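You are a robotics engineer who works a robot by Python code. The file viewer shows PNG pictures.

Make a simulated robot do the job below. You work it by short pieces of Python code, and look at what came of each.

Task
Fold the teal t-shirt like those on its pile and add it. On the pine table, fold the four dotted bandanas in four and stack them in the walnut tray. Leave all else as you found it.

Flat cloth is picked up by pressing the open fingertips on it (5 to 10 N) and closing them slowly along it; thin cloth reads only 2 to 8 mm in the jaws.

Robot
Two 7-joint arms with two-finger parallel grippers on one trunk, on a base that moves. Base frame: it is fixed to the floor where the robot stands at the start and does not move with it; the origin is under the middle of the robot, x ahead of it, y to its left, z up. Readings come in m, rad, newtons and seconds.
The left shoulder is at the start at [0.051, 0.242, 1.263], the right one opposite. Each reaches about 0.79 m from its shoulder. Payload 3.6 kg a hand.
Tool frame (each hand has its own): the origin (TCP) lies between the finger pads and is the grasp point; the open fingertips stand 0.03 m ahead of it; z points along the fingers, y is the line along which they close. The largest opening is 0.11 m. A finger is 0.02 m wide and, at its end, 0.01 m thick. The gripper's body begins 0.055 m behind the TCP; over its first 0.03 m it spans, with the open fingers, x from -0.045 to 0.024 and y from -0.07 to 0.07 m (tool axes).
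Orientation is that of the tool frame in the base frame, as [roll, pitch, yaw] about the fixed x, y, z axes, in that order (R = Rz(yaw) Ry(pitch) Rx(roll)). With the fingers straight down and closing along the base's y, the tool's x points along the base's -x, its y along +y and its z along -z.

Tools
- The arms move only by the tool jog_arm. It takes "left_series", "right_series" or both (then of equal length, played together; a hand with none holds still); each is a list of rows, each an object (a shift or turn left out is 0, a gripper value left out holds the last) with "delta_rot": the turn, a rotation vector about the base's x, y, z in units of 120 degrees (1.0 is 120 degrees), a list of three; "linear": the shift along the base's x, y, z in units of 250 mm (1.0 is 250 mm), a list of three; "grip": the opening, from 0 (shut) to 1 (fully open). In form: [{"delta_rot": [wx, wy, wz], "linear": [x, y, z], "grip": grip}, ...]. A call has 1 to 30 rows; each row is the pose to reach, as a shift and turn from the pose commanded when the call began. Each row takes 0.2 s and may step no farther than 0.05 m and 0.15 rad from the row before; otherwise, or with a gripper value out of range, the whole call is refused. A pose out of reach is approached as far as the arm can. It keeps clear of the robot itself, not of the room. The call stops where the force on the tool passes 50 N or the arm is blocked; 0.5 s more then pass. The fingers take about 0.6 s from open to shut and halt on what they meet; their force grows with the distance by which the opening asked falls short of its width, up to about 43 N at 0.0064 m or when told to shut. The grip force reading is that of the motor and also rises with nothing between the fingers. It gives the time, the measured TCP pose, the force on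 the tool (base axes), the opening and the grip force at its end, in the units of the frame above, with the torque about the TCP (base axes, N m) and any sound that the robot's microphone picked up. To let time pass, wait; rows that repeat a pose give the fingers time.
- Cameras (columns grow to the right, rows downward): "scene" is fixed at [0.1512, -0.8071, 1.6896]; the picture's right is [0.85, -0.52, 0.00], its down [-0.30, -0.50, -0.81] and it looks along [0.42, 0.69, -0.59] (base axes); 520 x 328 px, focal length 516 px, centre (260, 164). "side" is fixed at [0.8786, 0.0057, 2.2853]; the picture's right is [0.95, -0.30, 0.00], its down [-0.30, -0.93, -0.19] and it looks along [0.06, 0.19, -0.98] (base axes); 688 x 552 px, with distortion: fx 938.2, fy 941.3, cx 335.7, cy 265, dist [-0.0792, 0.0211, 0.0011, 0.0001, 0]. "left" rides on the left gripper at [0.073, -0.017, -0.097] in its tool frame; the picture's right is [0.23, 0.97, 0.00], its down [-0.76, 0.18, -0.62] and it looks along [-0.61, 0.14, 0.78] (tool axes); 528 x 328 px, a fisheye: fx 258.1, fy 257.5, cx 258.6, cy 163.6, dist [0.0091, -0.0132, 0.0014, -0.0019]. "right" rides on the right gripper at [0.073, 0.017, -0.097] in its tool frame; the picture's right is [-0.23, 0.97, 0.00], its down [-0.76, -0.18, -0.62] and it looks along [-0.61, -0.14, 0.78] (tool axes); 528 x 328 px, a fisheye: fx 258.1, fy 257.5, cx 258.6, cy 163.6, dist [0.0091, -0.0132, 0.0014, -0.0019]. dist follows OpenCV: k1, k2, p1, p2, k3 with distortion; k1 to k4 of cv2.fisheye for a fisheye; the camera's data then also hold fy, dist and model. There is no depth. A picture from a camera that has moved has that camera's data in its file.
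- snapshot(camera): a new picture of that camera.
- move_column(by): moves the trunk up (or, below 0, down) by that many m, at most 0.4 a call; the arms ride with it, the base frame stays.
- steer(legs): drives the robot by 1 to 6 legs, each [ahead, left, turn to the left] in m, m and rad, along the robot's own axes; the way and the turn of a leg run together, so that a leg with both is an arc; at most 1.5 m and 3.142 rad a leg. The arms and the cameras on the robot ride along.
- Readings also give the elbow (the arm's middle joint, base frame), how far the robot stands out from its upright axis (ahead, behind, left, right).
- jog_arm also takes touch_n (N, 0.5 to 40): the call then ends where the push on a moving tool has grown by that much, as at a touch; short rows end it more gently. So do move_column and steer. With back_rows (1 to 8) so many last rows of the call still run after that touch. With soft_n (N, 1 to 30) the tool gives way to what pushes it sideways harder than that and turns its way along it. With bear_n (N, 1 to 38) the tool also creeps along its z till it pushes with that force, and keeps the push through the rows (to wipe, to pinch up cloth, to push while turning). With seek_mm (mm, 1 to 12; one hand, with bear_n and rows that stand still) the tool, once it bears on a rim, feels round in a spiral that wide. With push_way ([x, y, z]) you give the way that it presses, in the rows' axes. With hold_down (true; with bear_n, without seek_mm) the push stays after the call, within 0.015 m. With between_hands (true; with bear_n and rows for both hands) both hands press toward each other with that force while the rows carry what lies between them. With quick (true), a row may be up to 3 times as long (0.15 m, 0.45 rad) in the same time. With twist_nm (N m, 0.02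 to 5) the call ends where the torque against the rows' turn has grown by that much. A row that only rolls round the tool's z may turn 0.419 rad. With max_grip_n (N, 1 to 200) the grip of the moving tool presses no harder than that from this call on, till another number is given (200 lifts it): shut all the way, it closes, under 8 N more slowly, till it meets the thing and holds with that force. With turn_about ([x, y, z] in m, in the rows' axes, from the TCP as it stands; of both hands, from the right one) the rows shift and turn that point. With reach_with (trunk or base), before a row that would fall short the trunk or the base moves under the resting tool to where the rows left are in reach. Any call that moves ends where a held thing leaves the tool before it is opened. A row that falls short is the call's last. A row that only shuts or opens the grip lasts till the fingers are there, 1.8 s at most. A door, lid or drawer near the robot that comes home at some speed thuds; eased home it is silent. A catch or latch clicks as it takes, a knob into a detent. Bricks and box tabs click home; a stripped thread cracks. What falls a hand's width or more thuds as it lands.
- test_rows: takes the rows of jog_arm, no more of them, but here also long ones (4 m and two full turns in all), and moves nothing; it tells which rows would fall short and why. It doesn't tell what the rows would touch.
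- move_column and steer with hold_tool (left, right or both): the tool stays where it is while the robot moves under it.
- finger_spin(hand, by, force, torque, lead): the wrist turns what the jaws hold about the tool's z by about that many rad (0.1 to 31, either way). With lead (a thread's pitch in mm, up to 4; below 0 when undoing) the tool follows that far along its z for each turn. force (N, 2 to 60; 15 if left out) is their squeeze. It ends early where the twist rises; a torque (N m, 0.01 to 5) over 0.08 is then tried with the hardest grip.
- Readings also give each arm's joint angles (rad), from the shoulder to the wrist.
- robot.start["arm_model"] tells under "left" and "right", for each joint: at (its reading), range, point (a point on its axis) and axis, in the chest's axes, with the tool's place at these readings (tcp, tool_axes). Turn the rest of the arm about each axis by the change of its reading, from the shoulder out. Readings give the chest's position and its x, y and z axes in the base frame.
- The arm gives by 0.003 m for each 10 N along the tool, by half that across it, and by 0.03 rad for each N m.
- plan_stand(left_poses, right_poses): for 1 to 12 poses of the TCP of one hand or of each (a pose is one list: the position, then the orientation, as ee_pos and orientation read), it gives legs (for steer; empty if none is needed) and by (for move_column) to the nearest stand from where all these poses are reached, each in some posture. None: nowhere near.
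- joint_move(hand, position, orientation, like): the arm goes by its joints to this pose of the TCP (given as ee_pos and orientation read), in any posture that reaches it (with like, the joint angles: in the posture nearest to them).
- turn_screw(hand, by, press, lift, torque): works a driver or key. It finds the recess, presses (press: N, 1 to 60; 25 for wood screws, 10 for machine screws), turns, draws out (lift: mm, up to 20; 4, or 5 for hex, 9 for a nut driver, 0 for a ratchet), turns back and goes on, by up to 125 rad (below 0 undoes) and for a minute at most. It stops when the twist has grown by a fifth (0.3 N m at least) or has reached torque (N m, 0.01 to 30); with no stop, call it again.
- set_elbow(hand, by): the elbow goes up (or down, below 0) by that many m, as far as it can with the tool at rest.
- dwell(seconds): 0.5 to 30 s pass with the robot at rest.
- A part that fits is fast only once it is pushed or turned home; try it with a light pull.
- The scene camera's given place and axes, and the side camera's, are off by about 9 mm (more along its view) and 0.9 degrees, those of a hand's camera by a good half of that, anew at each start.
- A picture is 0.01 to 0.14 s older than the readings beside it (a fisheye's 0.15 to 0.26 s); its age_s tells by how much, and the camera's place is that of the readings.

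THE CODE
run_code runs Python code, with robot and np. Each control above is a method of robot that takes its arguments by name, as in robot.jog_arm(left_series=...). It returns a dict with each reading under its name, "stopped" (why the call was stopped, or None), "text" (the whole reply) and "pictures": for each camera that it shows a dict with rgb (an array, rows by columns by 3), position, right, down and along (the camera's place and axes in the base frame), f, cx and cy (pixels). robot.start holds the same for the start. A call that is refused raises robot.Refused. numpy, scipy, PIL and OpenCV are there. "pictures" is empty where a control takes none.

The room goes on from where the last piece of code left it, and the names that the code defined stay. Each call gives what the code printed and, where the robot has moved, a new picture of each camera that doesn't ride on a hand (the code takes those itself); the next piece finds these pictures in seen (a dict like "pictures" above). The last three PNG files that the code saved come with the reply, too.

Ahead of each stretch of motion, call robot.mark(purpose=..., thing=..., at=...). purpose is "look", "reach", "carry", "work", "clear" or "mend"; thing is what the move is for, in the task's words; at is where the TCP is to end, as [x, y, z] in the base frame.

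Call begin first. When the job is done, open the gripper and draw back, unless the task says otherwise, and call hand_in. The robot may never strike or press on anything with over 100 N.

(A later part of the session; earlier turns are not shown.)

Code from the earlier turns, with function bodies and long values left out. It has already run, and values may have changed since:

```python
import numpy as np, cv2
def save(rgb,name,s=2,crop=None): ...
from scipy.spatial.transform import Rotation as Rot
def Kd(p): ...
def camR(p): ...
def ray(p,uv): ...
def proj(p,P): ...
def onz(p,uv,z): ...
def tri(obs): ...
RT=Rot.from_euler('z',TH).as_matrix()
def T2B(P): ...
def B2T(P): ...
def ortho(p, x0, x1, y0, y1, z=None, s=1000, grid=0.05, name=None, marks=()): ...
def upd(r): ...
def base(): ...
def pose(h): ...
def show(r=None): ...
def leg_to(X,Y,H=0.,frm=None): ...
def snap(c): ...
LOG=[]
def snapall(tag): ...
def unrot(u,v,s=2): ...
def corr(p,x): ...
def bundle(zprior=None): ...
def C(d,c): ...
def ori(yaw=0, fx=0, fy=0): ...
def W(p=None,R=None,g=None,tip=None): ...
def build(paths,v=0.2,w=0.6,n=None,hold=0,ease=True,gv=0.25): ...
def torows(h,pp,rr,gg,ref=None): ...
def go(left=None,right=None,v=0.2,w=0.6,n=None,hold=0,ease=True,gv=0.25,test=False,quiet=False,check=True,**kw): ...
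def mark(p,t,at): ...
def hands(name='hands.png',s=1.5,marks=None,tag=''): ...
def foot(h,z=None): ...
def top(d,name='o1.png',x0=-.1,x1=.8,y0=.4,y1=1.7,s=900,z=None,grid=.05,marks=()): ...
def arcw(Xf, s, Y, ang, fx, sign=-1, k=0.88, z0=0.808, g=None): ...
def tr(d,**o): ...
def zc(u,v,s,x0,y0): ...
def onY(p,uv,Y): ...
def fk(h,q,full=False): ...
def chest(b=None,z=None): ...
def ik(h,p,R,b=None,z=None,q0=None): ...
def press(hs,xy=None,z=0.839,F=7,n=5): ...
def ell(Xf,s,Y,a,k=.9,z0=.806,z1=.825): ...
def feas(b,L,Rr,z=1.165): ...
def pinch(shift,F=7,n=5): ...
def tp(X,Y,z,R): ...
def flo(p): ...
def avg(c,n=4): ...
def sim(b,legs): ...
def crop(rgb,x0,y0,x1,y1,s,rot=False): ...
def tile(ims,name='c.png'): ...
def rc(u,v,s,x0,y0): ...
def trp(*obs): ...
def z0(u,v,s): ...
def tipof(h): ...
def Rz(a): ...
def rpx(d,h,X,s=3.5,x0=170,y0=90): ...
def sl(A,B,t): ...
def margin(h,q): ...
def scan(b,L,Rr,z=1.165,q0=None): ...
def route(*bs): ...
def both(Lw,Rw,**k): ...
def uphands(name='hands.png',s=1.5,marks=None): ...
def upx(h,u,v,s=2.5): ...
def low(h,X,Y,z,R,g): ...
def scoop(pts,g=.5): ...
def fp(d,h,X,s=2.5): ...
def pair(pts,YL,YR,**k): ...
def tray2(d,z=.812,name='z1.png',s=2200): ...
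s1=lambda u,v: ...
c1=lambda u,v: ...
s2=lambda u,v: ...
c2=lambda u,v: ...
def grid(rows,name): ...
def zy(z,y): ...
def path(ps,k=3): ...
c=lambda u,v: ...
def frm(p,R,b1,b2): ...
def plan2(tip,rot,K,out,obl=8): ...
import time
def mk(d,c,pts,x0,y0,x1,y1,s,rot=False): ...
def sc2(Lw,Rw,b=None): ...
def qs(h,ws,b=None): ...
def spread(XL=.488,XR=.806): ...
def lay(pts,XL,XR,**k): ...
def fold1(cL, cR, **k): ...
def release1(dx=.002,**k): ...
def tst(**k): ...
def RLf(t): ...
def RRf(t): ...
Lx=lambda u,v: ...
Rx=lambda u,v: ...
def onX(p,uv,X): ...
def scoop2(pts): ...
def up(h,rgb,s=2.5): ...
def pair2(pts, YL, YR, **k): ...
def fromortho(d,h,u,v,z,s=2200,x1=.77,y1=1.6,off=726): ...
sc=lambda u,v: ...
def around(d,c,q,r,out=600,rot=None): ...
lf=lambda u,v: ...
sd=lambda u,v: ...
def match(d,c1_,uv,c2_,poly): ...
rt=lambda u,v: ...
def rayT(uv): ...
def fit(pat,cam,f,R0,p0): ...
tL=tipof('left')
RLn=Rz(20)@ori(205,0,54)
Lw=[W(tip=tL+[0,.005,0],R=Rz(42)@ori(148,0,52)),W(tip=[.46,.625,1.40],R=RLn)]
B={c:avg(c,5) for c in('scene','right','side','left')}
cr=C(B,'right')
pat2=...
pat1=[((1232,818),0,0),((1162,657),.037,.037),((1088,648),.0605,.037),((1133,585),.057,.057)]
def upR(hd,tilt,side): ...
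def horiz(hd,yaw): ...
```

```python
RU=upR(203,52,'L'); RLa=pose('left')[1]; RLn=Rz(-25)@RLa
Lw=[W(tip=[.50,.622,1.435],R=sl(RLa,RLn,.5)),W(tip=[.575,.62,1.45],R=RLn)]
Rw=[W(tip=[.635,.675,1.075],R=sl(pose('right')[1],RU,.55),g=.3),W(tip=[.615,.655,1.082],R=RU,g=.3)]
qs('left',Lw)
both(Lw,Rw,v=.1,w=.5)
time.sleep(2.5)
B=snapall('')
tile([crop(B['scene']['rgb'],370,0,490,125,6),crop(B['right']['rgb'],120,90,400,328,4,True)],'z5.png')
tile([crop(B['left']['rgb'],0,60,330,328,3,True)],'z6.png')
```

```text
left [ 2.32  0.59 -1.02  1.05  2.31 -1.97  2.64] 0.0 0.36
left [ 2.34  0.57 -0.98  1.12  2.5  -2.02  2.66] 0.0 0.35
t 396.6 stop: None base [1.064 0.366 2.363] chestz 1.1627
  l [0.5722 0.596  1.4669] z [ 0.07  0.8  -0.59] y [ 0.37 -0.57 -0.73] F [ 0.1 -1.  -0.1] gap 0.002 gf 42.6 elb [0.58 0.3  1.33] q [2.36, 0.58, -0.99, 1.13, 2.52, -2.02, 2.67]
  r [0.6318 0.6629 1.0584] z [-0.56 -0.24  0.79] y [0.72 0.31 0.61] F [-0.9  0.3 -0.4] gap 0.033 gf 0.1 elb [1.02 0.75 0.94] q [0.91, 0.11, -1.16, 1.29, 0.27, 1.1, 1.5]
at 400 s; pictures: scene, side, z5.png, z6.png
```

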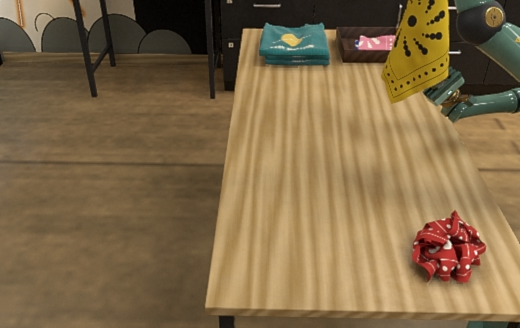

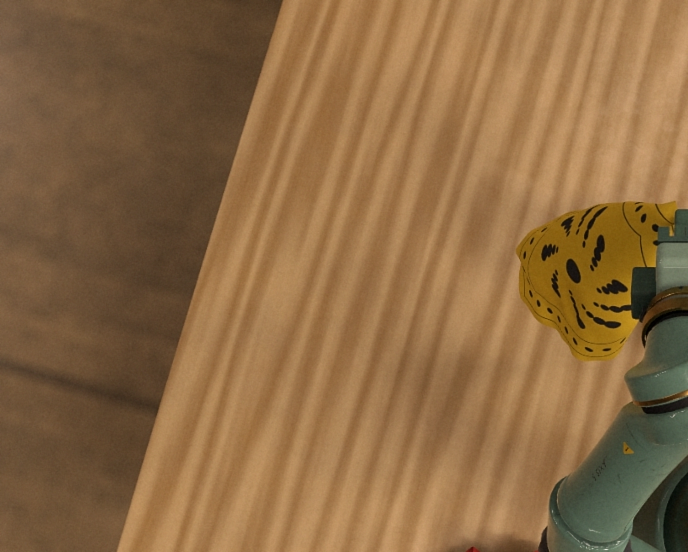

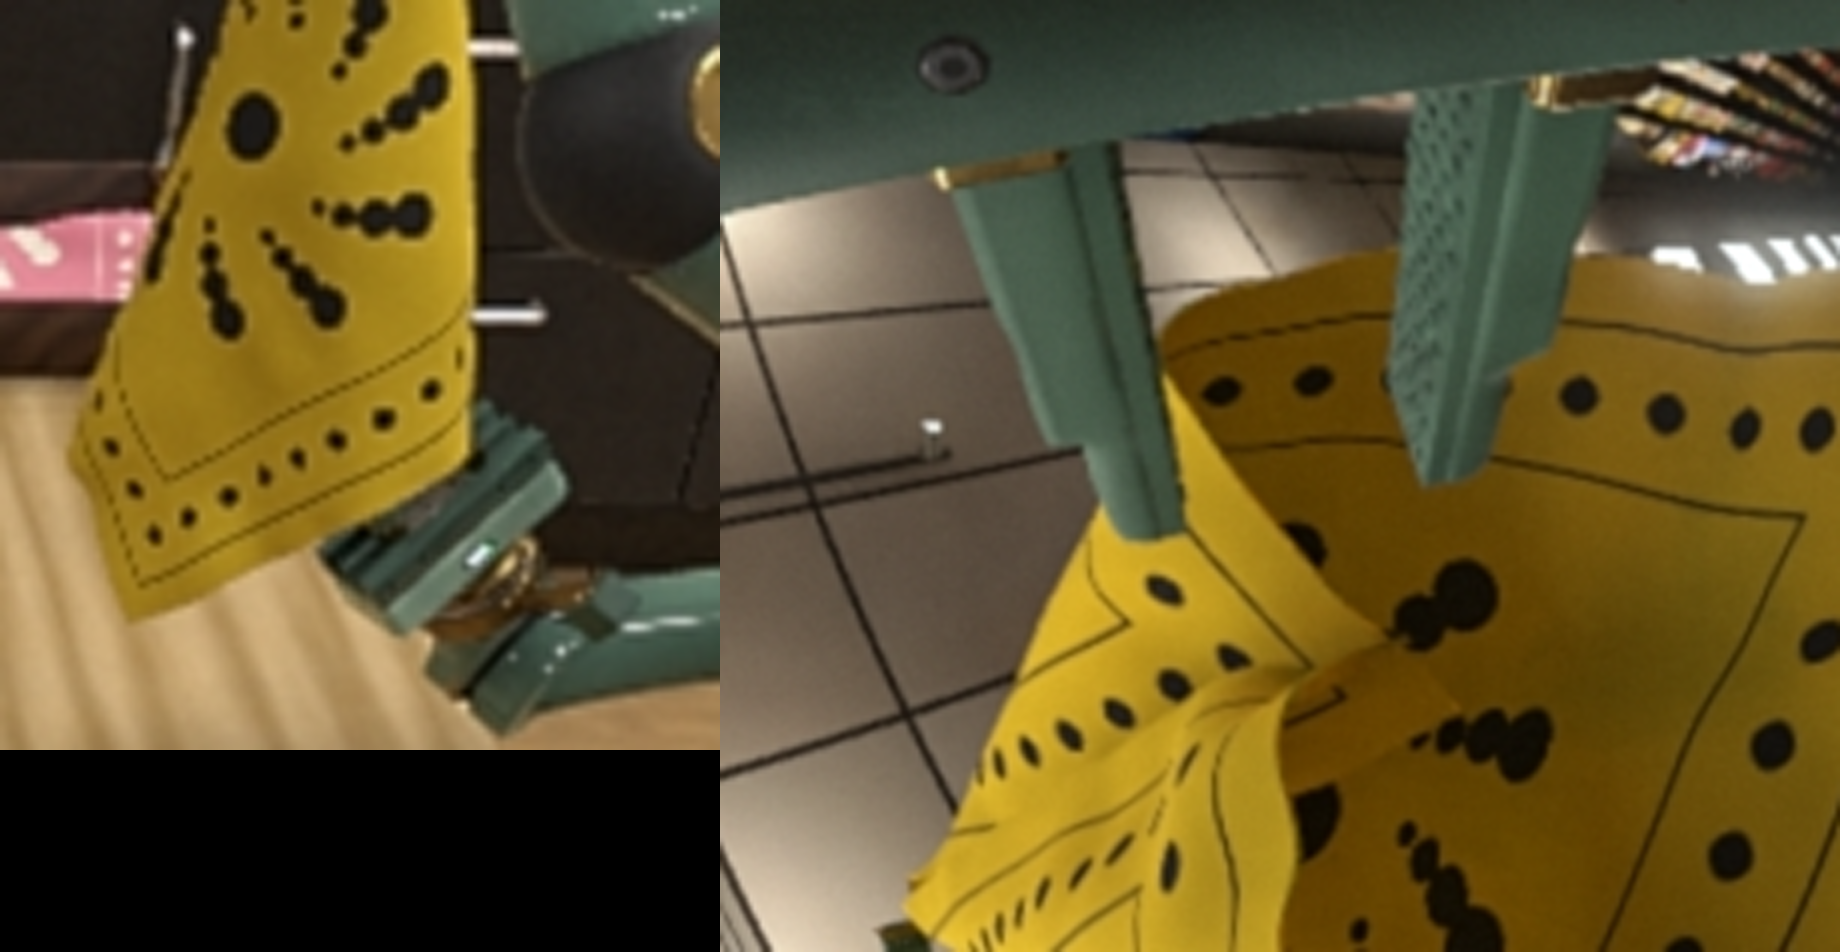

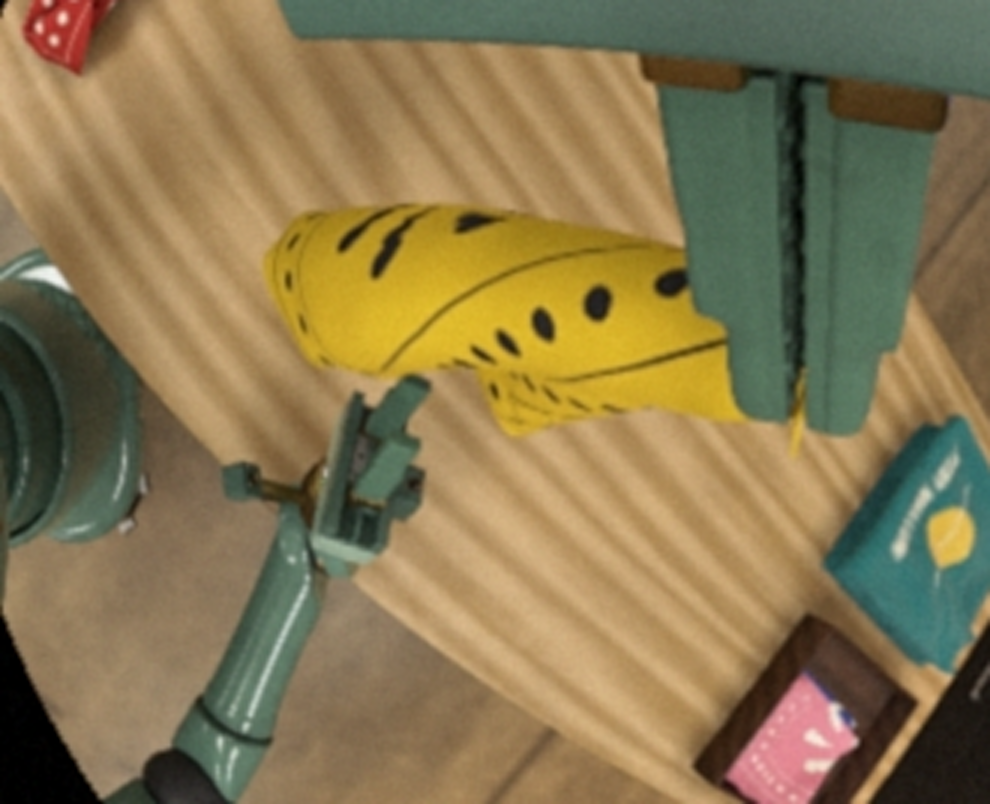

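```python
B=snapall(''); cr=C(B,'right')
tile([crop(B['right']['rgb'],200,160,330,290,8,True)],'z5.png')
pat=[((1395,640),0,0),((1312,666),.018,.018),((1232,658),.037,.037),((1174,685),.037,.0605),((1118,713),.037,.084),((1164,590),.0605,.037),((1128,623),.057,.057)]
for yaw in(0,40): K,RK=fit(pat,cr,rt,Rz(yaw)@np.c_[[0,-1,0],[0,0,1],[-1,0,0]],[.56,.62,1.15])
old=LOG[-3]; print(old['r']['time_s'])
def moved(cam,d0,d1):
    p0,p1=np.array(d0['r']['left_ee_pos']),np.array(d1['r']['left_ee_pos']); Q=Rot.from_euler('xyz',d1['r']['left_orientation']).as_matrix()@Rot.from_euler('xyz',d0['r']['left_orientation']).as_matrix().T
    c=dict(cam); c['position']=p1+Q@(np.array(cam['position'])-p0)
    for k in('right','down','along'): c[k]=Q@np.array(cam[k])
    return c
co=moved(C(old,'right'),old,B)
for n,a,b in[('dot2',(1162,657),(1164,590)),('dot2b',(1088,648),(1164,590)),('dot1',(1162,657),(1232,658)),('inner',(1133,585),(1128,623)),('corner',(1232,818),(1395,640))]:
    X,e=tri([(co,np.array(rt(*a))),(cr,np.array(rt(*b)))]); print(n,B2T(X).round(3),e)
```

```text
corner [0.491 0.622 1.193] along lower edge [0.14 0.9  0.42] up [ 0.99 -0.14 -0.02] rms 2.1
corner [0.491 0.622 1.191] along lower edge [ 0.5   0.86 -0.13] up [ 0.33 -0.05  0.94] rms 2.09
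387.8
dot2 [0.551 0.654 1.187] [array([-11.5,   4.5]), array([-12.6,  -8. ])]
dot2b [0.542 0.645 1.195] [array([-19.8,   5. ]), array([-18.6, -15.5])]
dot1 [0.553 0.64  1.183] [array([-2.5,  1.5]), array([-3.3, -1.4])]
inner [0.544 0.653 1.216] [array([-12.2,   4.3]), array([-12.6,  -8.4])]
corner [0.579 0.63  1.12 ] [array([ 4.4, -4. ]), array([7.8, 2. ])]
at 400 s; pictures: z5.png
```

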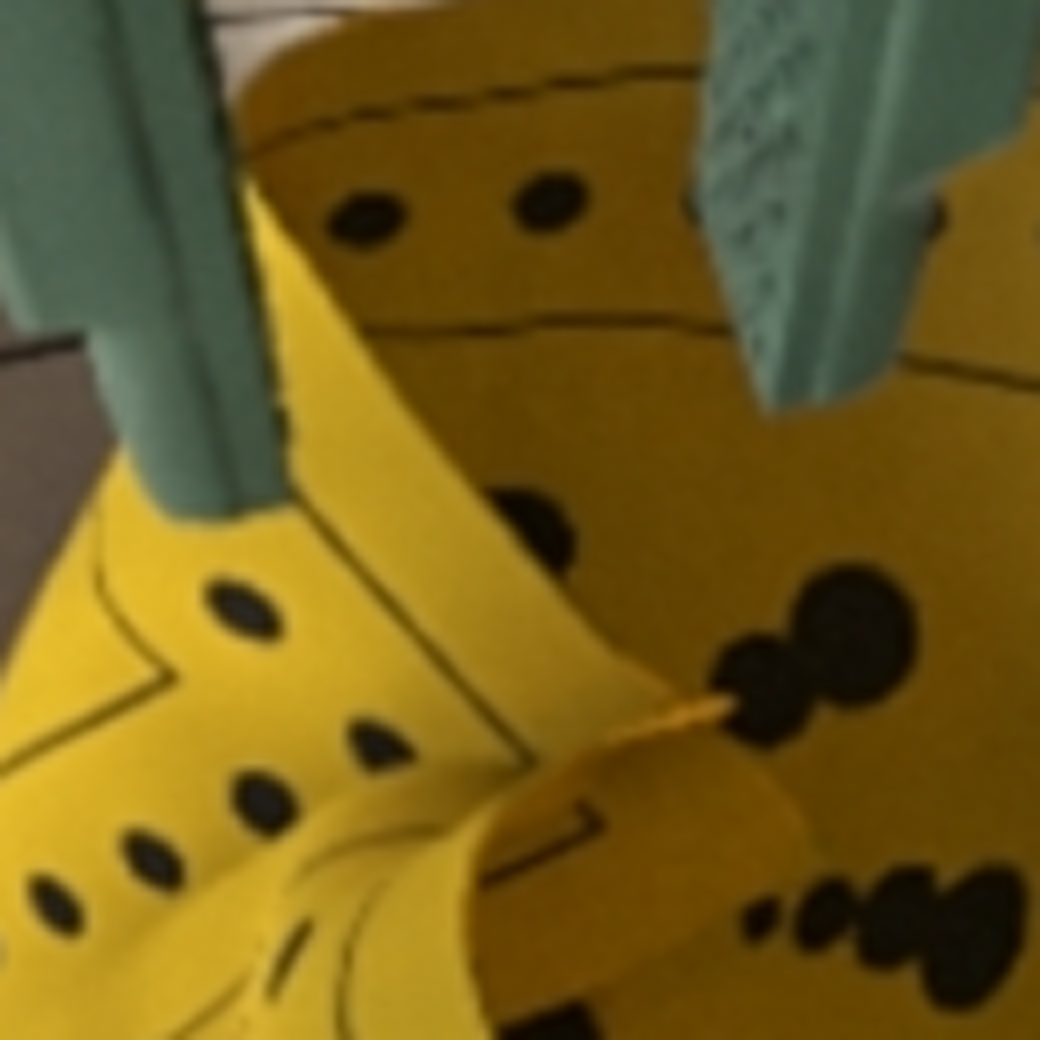

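```python
r8=lambda u,v: rc(u,v,8,200,160)
pat=[((830,870),0,0),((603,826),.018,.018),((384,747),.037,.037),((265,803),.037,.0605),((153,862),.037,.084),((55,905),.037,.1075),((243,610),.0605,.037),((175,678),.057,.057)]
for yaw in(0,40): K,RK=fit(pat,cr,r8,Rz(yaw)@np.c_[[0,-1,0],[0,0,1],[-1,0,0]],[.56,.62,1.15])
o=B2T(cr['position'])
def atz(uv,z):
    v=RT.T@ray(cr,uv)[0]; return (o+v*(z-o[2])/v[2]).round(3)
print(o)
for z in(1.125,1.135,1.145):
    print(z,'L',[atz(r8(*p),z)[:2].tolist() for p in[(245,180),(450,470),(620,655),(770,760),(830,870)]])
    print(z,'R',[atz(r8(*p),z)[:2].tolist() for p in[(735,705),(600,750),(490,830),(468,920),(490,1030)]])
tile([crop(B['right']['rgb'],150,200,330,328,7,True)],'z5.png')
```

```text
corner [0.544 0.606 1.146] along lower edge [0.17 0.9  0.4 ] up [ 0.93 -0.01 -0.37] rms 2.56
corner [0.554 0.604 1.133] along lower edge [ 0.38  0.92 -0.11] up [0.07 0.09 0.99] rms 0.62
[0.73047253 0.62428885 0.98589968]
1.125 L [[0.585, 0.697], [0.58, 0.66], [0.573, 0.636], [0.562, 0.619], [0.563, 0.606]]
1.125 R [[0.562, 0.626], [0.583, 0.629], [0.601, 0.627], [0.609, 0.621], [0.613, 0.612]]
1.135 L [[0.575, 0.702], [0.57, 0.663], [0.562, 0.637], [0.55, 0.618], [0.551, 0.604]]
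1.135 R [[0.55, 0.626], [0.572, 0.629], [0.591, 0.627], [0.6, 0.621], [0.604, 0.611]]
1.145 L [[0.564, 0.707], [0.559, 0.666], [0.55, 0.638], [0.537, 0.618], [0.539, 0.603]]
1.145 R [[0.537, 0.626], [0.562, 0.629], [0.582, 0.627], [0.591, 0.621], [0.596, 0.61]]
at 400 s; pictures: z5.png
```

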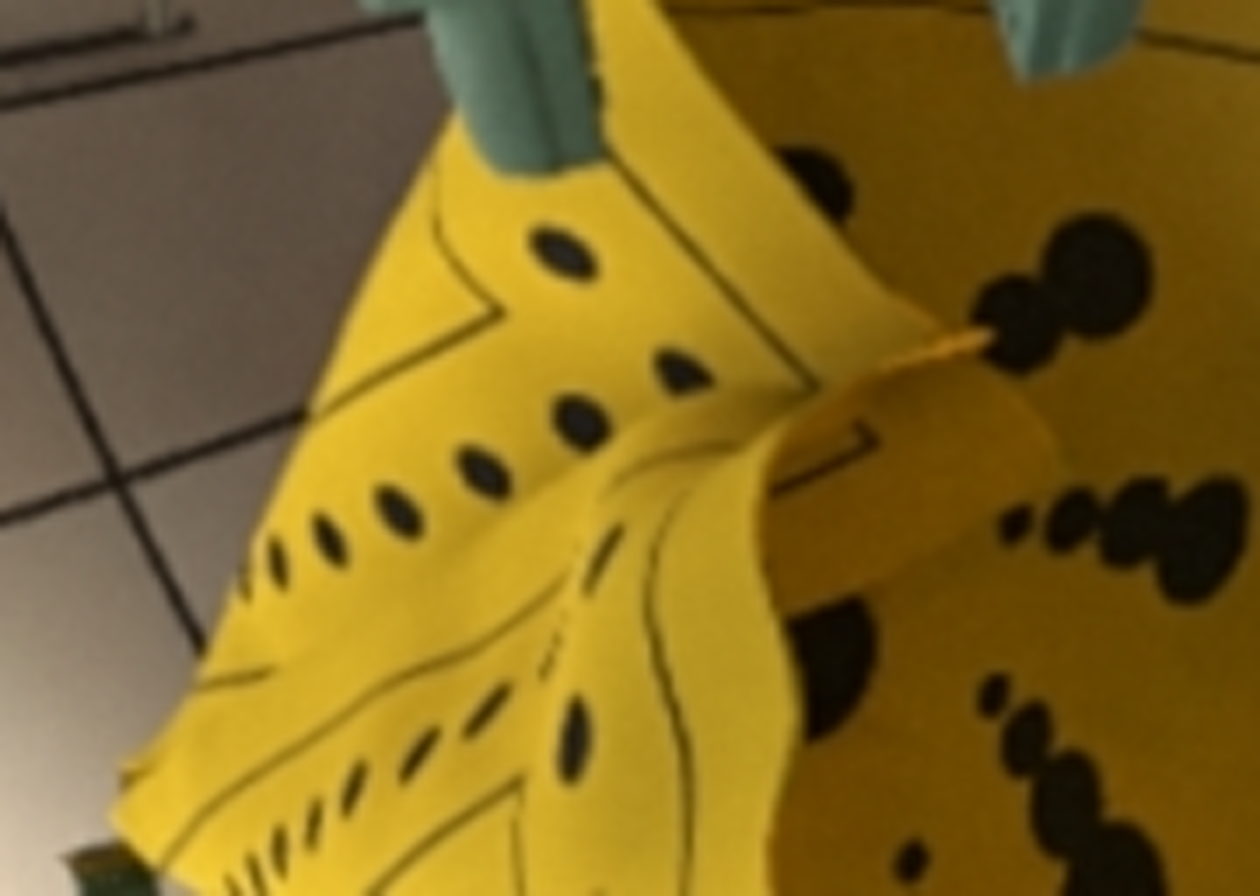

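```python
print(pose('right')[1].round(2))
for zz,yy in[([-.30,-.20,.93],[.45,.83,.32]),([-.38,-.25,.89],[.40,.82,.40]),([-.42,-.30,.855],[.35,.82,.46])]:
    RV=zy(zz,yy); tg=np.array([.581,.628,1.149]); fin=ori(180,-6,35); mid=horiz(170,150)
    Rw=[W(tip=tg-.05*RV[:,2],R=RV),W(tip=tg,R=RV),W(tip=[.615,.64,1.16],R=RU),W(tip=[.64,.645,1.175],R=sl(RU,mid,.55)),W(tip=[.68,.655,1.19],R=sl(mid,fin,.2)),W(tip=[.75,.64,1.2],R=sl(mid,fin,.7)),W(tip=[.80,.615,1.165],R=fin)]
    print(RV[:,0].round(2),tst(right=Rw)); qs('right',Rw[:4])
```

```text
[[ 0.4   0.72 -0.56]
 [-0.92  0.31 -0.24]
 [ 0.    0.61  0.79]]
[ 0.84 -0.52  0.16] every row is in reach
right [ 1.08 -0.24 -1.28  0.65  0.1   1.81  1.93] 0.0 0.16
right [ 1.14 -0.24 -1.25  0.74  0.2   1.64  1.97] 0.0 0.16
right [ 0.93  0.09 -1.05  1.48  0.39  0.81  1.54] 0.0 0.5
right [ 0.8   0.17 -0.78  2.09  0.39 -0.52  1.54] 0.0 0.42
[ 0.83 -0.51  0.21] every row is in reach
right [ 1.07 -0.09 -1.3   0.9   0.21  1.56  2.  ] 0.0 0.31
right [ 1.13 -0.13 -1.27  0.93  0.29  1.44  2.03] 0.0 0.27
right [ 0.93  0.09 -1.05  1.48  0.38  0.81  1.54] 0.0 0.5
right [ 0.8   0.17 -0.78  2.09  0.39 -0.52  1.54] 0.0 0.42
[ 0.84 -0.49  0.24] every row is in reach
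right [ 1.09 -0.02 -1.33  1.    0.26  1.46  2.06] 0.0 0.38
right [ 1.15 -0.07 -1.3   1.01  0.33  1.34  2.09] 0.0 0.33
right [ 0.93  0.09 -1.05  1.48  0.38  0.81  1.54] 0.0 0.5
right [ 0.8   0.17 -0.78  2.09  0.39 -0.52  1.54] 0.0 0.42
at 400 s; pictures: scene, side
```

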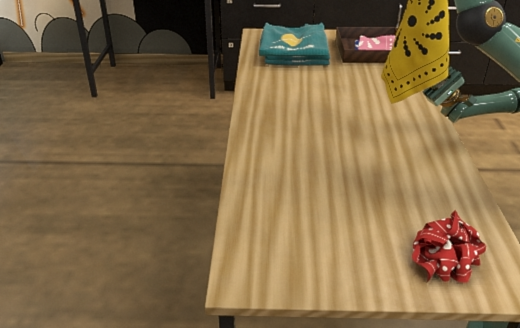

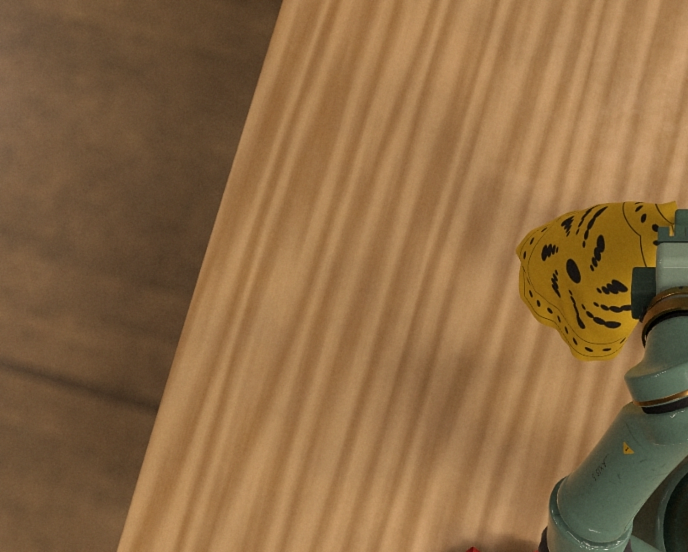

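```python
RV=zy([-.38,-.25,.89],[.40,.82,.40]); tg=np.array([.581,.628,1.149])
Bo=B
go(right=W(tip=tg-.052*RV[:,2]+[-.006,-.004,0],R=RV,g=.3),v=.08,w=.5)
B=snapall('')
tile([mk(B,'right',[[.562,.626,1.125],[.554,.604,1.133],[.601,.627,1.125]],180,140,360,328,5.5,True),crop(B['left']['rgb'],80,80,220,200,6,True)],'z5.png')
```

```text
t 401.5 stop: None base [1.064 0.366 2.363] chestz 1.1627
  l [0.5724 0.5955 1.4673] z [ 0.07  0.8  -0.59] y [ 0.37 -0.57 -0.73] F [ 0.2 -1.3 -0.1] gap 0.002 gf 42.6 elb [0.58 0.29 1.33] q [2.36, 0.58, -0.99, 1.13, 2.52, -2.02, 2.67]
  r [0.6063 0.6444 1.0758] z [-0.39 -0.25  0.89] y [0.4  0.82 0.41] F [-1.2 -0.  -0.3] gap 0.033 gf 0.1 elb [0.96 0.73 0.97] q [1.07, -0.09, -1.3, 0.92, 0.22, 1.53, 1.99]
at 401 s; pictures: scene, side, z5.png
```

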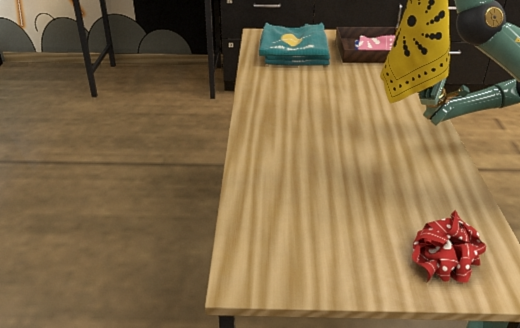

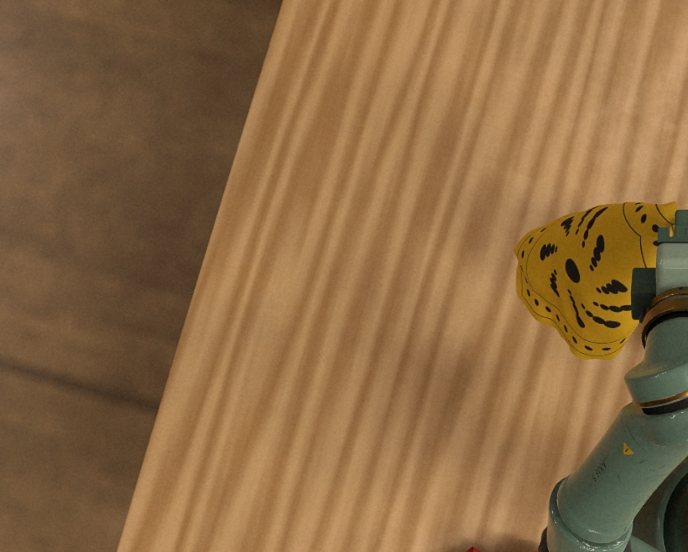

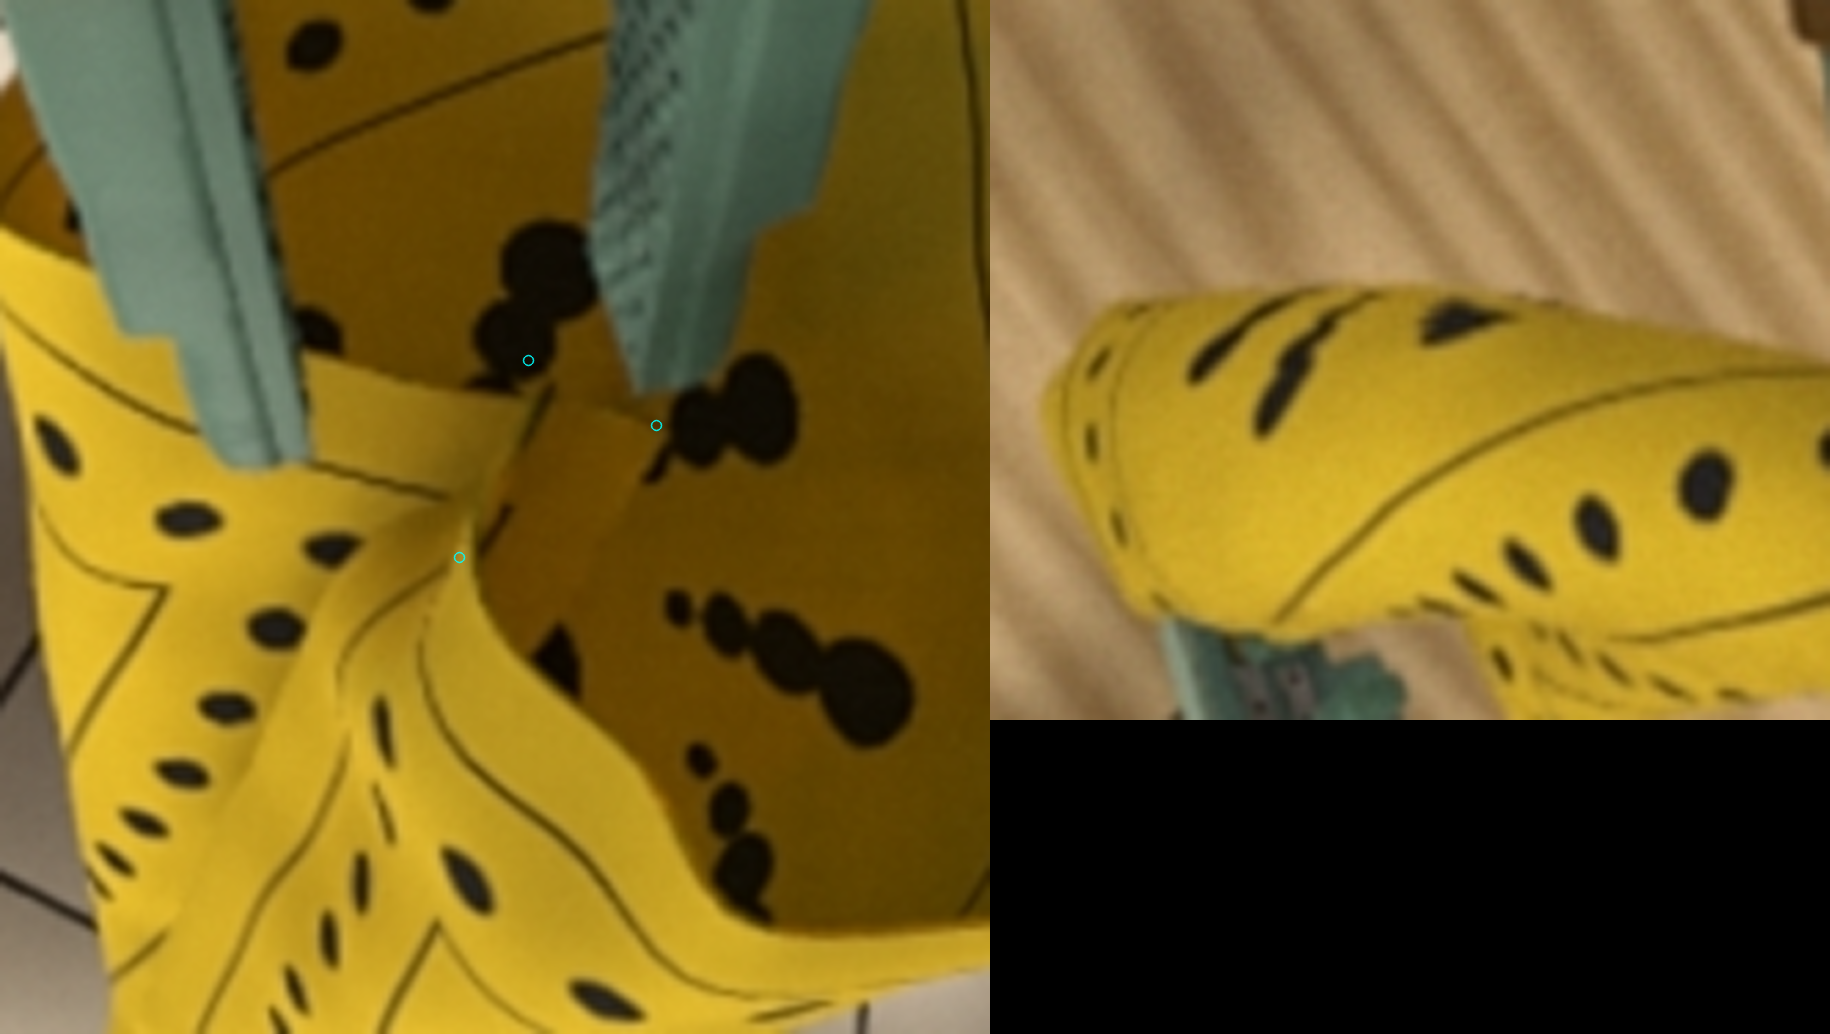

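```python
r5=lambda u,v: rc(u,v,5.5,180,140); r7=lambda u,v: rc(u,v,7,150,200)
def two(a,b): return trp(('right',Bo['right'],a),('right',B['right'],b))
Kc=two(r8(735,705),r5(553,385)); two(r8(830,870),r5(668,425)); two(r7(522,778),r5(438,925)); two(r7(574,738),r5(468,880)); two(r7(603,557),r5(383,730)); two(r8(175,678),r5(166,589)); two(r8(265,803),r5(275,629))
cr=C(B,'right'); o=B2T(cr['position'])
for z in(1.12,1.13): print(z,[atz(r5(*p),z)[:2].tolist() for p in[(553,385),(480,500),(478,590),(540,680),(640,770),(760,930)]])
```

```text
[0.587 0.625 1.106] [[1.3, -1.1], [-0.5, 1.9]]
[0.568 0.606 1.121] [[0.1, -0.1], [-0.0, 0.1]]
[0.62  0.608 1.171] [[1.0, -0.2], [-0.7, 0.9]]
[0.625 0.611 1.15 ] [[1.0, -0.3], [-0.7, 1.0]]
[0.611 0.626 1.148] [[0.5, -0.2], [-0.3, 0.6]]
[0.593 0.659 1.164] [[-0.4, 0.2], [0.2, -0.4]]
[0.586 0.643 1.17 ] [[0.0, -0.0], [-0.0, 0.0]]
1.12 [[0.571, 0.623], [0.596, 0.627], [0.609, 0.625], [0.618, 0.616], [0.625, 0.603], [0.639, 0.588]]
1.13 [[0.559, 0.621], [0.586, 0.626], [0.6, 0.623], [0.61, 0.613], [0.617, 0.6], [0.633, 0.583]]
at 401 s; pictures: none, as the robot has not moved
```

```python
tg=np.array([.598,.626,1.135])
go(right=[W(tip=[.601,.629,1.112],R=RV),W(tip=tg,R=RV)],v=.04)
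B=snapall('')
tile([mk(B,'right',[],180,110,360,328,4.5,True),crop(B['left']['rgb'],80,80,220,200,6,True)],'z5.png')
```

```text
t 403.1 stop: None base [1.064 0.366 2.363] chestz 1.1627
  l [0.5726 0.5958 1.4673] z [ 0.07  0.8  -0.59] y [ 0.37 -0.57 -0.73] F [ 0.4 -1.   0.3] gap 0.002 gf 43.3 elb [0.58 0.29 1.33] q [2.36, 0.58, -0.99, 1.13, 2.52, -2.02, 2.67]
  r [0.6089 0.6333 1.1087] z [-0.38 -0.24  0.89] y [0.4  0.82 0.4 ] F [-1.5  0.5 -0.4] gap 0.033 gf 0.1 elb [0.96 0.74 0.98] q [1.08, -0.07, -1.28, 1.06, 0.3, 1.4, 1.98]
at 403 s; pictures: scene, side, z5.png
```

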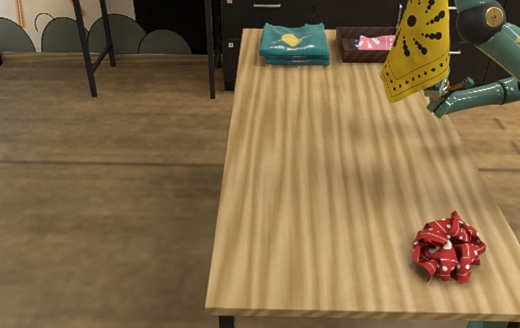

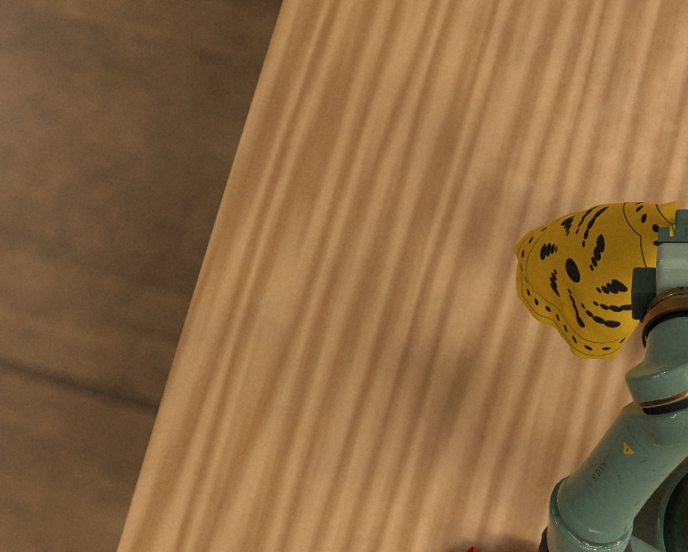

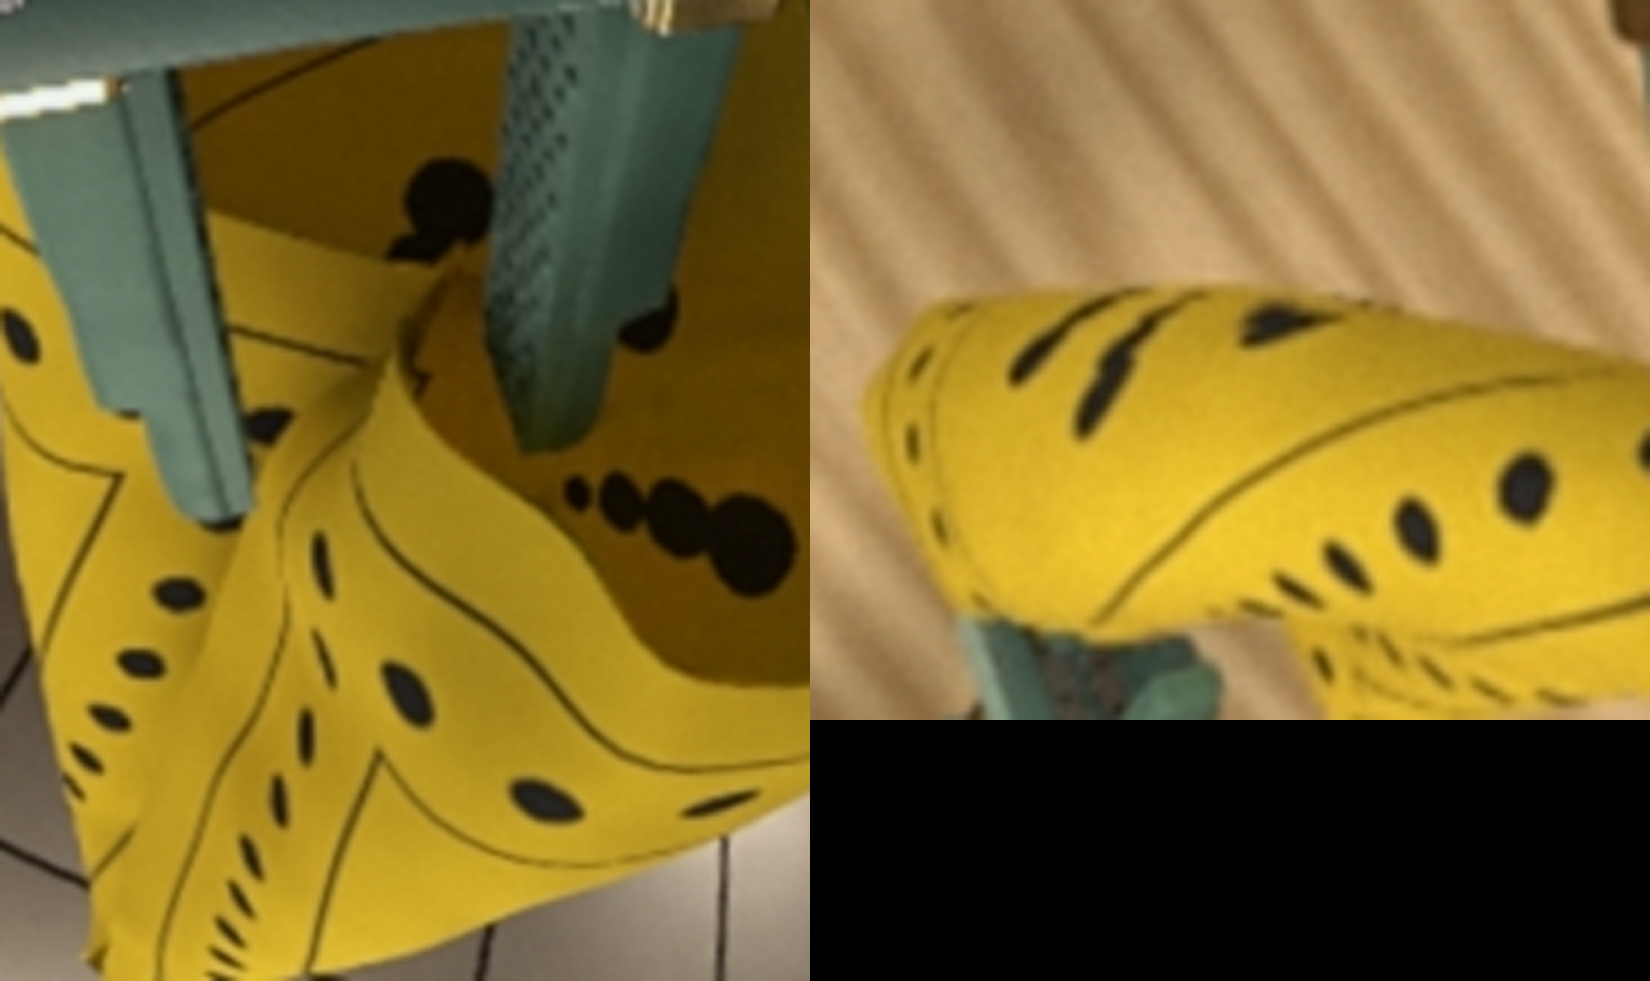

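```python
B2=LOG[-2]; r45=lambda u,v: rc(u,v,4.5,180,110)
for a,b,c_ in[(r8(735,705),r5(553,385),r45(463,243)),(r7(603,557),r5(383,730),r45(322,565)),(r7(574,738),r5(468,880),r45(408,693)),(r7(522,778),r5(438,925),r45(380,752))]:
    q=trp(('right',Bo['right'],a),('right',B2['right'],b),('right',B['right'],c_)); print('   tool',(RV.T@(q-tipof('right'))).round(3))
```

```text
[0.572 0.624 1.118] [[0.8, -2.4], [1.4, 1.6], [-0.6, 1.2]]
   tool [-0.024 -0.018 -0.005]
[0.606 0.625 1.154] [[0.4, -1.1], [0.0, 0.5], [0.5, 0.9]]
   tool [0.012 0.011 0.014]
[0.625 0.61  1.151] [[0.9, -0.8], [-0.9, 0.7], [0.9, 0.7]]
   tool [0.034 0.004 0.007]
[0.621 0.608 1.171] [[0.9, -0.5], [-1.0, 0.7], [0.7, 0.4]]
   tool [0.036 0.009 0.027]
at 403 s; pictures: none, as the robot has not moved
```

```python
t0=tipof('right'); t1=t0+RV@np.array([-.007,-.002,.008])
go(right=[W(tip=t1,R=RV,g=.27),W(tip=t1,R=RV,g=0)],n=5,ease=False,hold=2,gv=.12)
B=snapall('')
tile([mk(B,'right',[],180,110,360,328,4.5,True),crop(B['left']['rgb'],80,80,220,200,6,True)],'z5.png')
```

```text
t 405.4 stop: None base [1.064 0.366 2.363] chestz 1.1627
  l [0.5725 0.5957 1.4673] z [ 0.07  0.8  -0.59] y [ 0.37 -0.57 -0.73] F [ 0.2 -1.1 -0.1] gap 0.002 gf 43.1 elb [0.58 0.29 1.33] q [2.36, 0.58, -0.99, 1.13, 2.52, -2.02, 2.67]
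  r [0.5997 0.6332 1.1134] z [-0.38 -0.26  0.89] y [0.4  0.82 0.41] F [-1.2  0.6 -0.1] gap 0.002 gf 43.3 elb [0.95 0.73 0.98] q [1.11, -0.09, -1.28, 1.01, 0.29, 1.41, 2.0]
at 405 s; pictures: scene, side, z5.png
```

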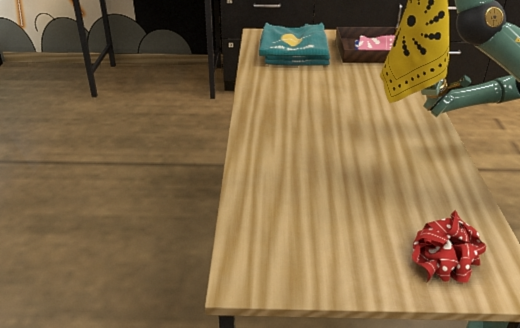

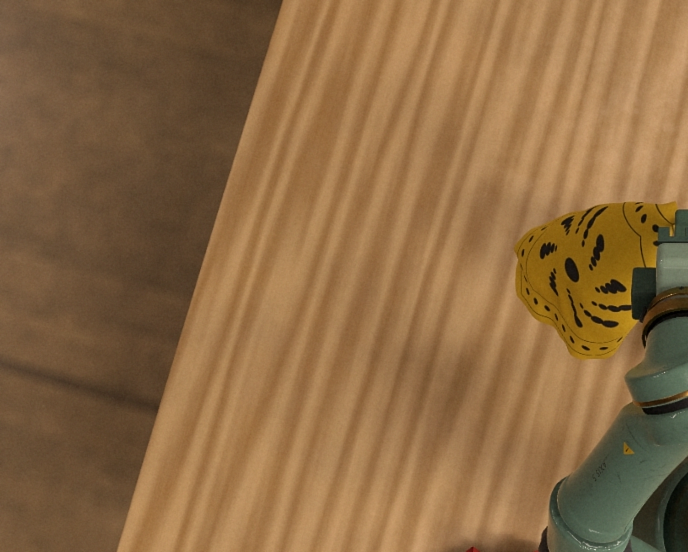

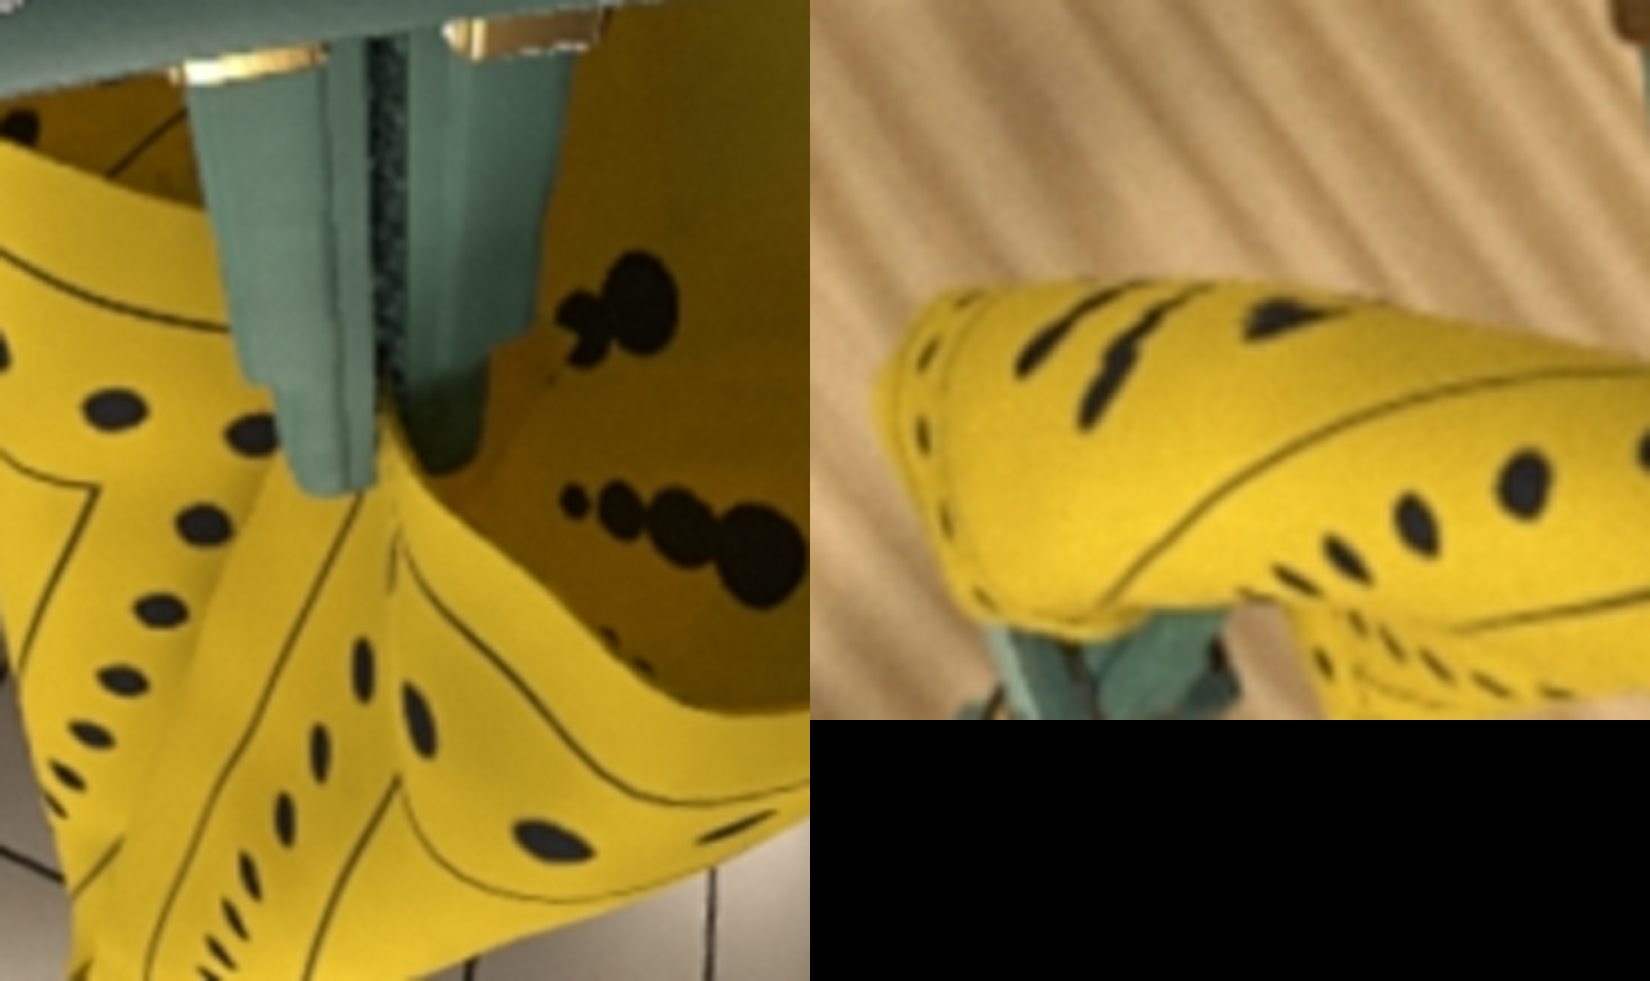

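```python
RLa=pose('left')[1]; RLb=ori(205,-4,44); RRb=ori(180,-10,30); mid=horiz(172,150); RR0=pose('right')[1]
XL,XR=.478,.792
Lw=[W(tip=[.56,.62,1.445],R=sl(RLa,RLb,.1)),W(tip=[.52,.63,1.43],R=sl(RLa,RLb,.3)),W(tip=[.48,.635,1.39],R=sl(RLa,RLb,.55)),W(tip=[.465,.63,1.29],R=sl(RLa,RLb,.85)),W(tip=[XL,.615,1.165],R=RLb)]
Rw=[W(tip=[.62,.64,1.15],R=RU),W(tip=[.65,.65,1.165],R=sl(RU,mid,.55)),W(tip=[.69,.655,1.18],R=sl(mid,RRb,.2)),W(tip=[.755,.64,1.195],R=sl(mid,RRb,.7)),W(tip=[XR,.615,1.165],R=RRb)]
sc2(Lw,Rw); print(tst(left=Lw,right=Rw)); qs('left',Lw); qs('right',Rw)
o_=build({'left':Lw,'right':Rw},.18,.6); print(np.round([np.linalg.norm(a+.03*ra.as_matrix()[:,2]-b-.03*rb.as_matrix()[:,2]) for a,ra,b,rb in zip(o_['left'][0],o_['left'][1],o_['right'][0],o_['right'][1])],3))
```

```text
[0.    0.36  0.916 0.515 0.    0.13  1.16  0.273] [0.302, 0.296, 0.298, 0.305, 0.314]
right hand would fall short: row 28 (row 28: the arm would meet the robot's body; short by 0.007 m and 3.142 rad; another posture of the arm reaches the last pose; with r
left [ 2.34  0.57 -1.    1.08  2.5  -2.04  2.62] 0.0 0.36
left [ 2.32  0.53 -1.01  0.93  2.46 -2.07  2.52] 0.0 0.41
left [ 2.24  0.55 -1.01  0.92  2.39 -2.05  2.43] 0.0 0.48
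left [ 2.01  0.74 -1.01  1.3   2.26 -1.88  2.45] 0.0 0.55
left [ 1.71  0.95 -1.    1.71  2.07 -1.61  2.45] 0.0 0.55
right [ 0.92  0.11 -1.07  1.48  0.38  0.84  1.53] 0.0 0.51
right [ 0.78  0.23 -0.78  2.1   0.41 -0.45  1.52] 0.0 0.41
right [ 1.34  0.2  -0.92  2.33  1.06 -1.97  1.87] 0.0 0.19
right [ 2.13  0.2  -1.19  2.02  2.29 -2.32  2.02] 0.0 0.49
right [ 2.37  0.02 -1.44  1.85  2.73 -2.42  1.95] 0.0 0.13
[0.309 0.308 0.307 0.305 0.304 0.302 0.301 0.3   0.299 0.298 0.297 0.296
 0.296 0.296 0.296 0.296 0.297 0.297 0.297 0.298 0.298 0.298 0.298 0.298
 0.298 0.299 0.3   0.302 0.305 0.308 0.309 0.311 0.313 0.314]
at 405 s; pictures: scene, side
```

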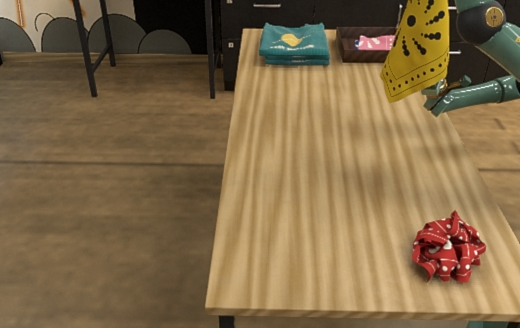

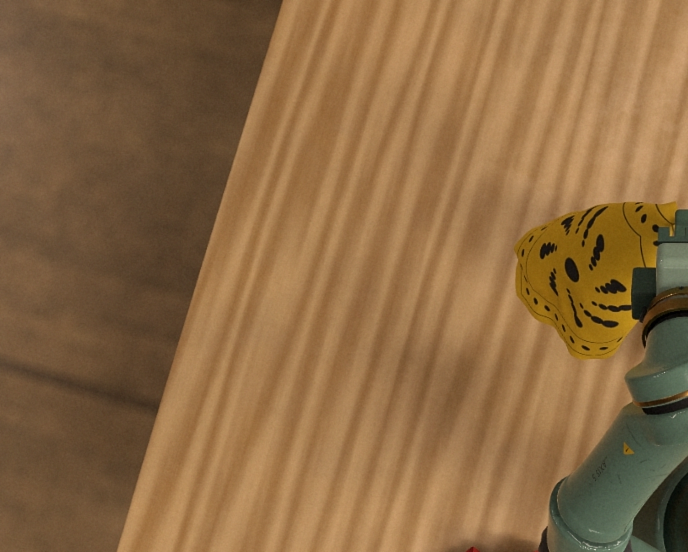

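```python
mark('work','yellow dotted bandana',[.795,.60,1.19])
both(Lw[:3],Rw[:3],v=.18,w=.65,quiet=True)
Pa=snapall('')
both(Lw[3:],Rw[3:],v=.18,w=.65)
time.sleep(1.)
P=hands(); tile([crop(Pa['scene']['rgb'],340,0,520,160,4),crop(P['scene']['rgb'],340,0,520,160,5)],'z5.png')
```

```text
t 414.3 stop: None base [1.064 0.366 2.363] chestz 1.163
  l [0.4871 0.5953 1.1883] z [-0.03  0.7  -0.72] y [ 0.4  -0.65 -0.65] F [21.6 -0.4  0.5] gap 0.002 gf 43.1 elb [0.52 0.22 1.17] q [1.7, 0.95, -0.97, 1.73, 2.1, -1.64, 2.48]
  r [0.7927 0.6019 1.1919] z [-0.19  0.5  -0.84] y [-0.06 -0.86 -0.5 ] F [-21.1  -1.5   0.4] gap 0.002 gf 43.0 elb [0.99 0.75 1.36] q [2.43, 0.02, -1.47, 1.86, 2.69, -2.33, 1.89]
at 416 s; pictures: scene, side, hands.png, z5.png
```

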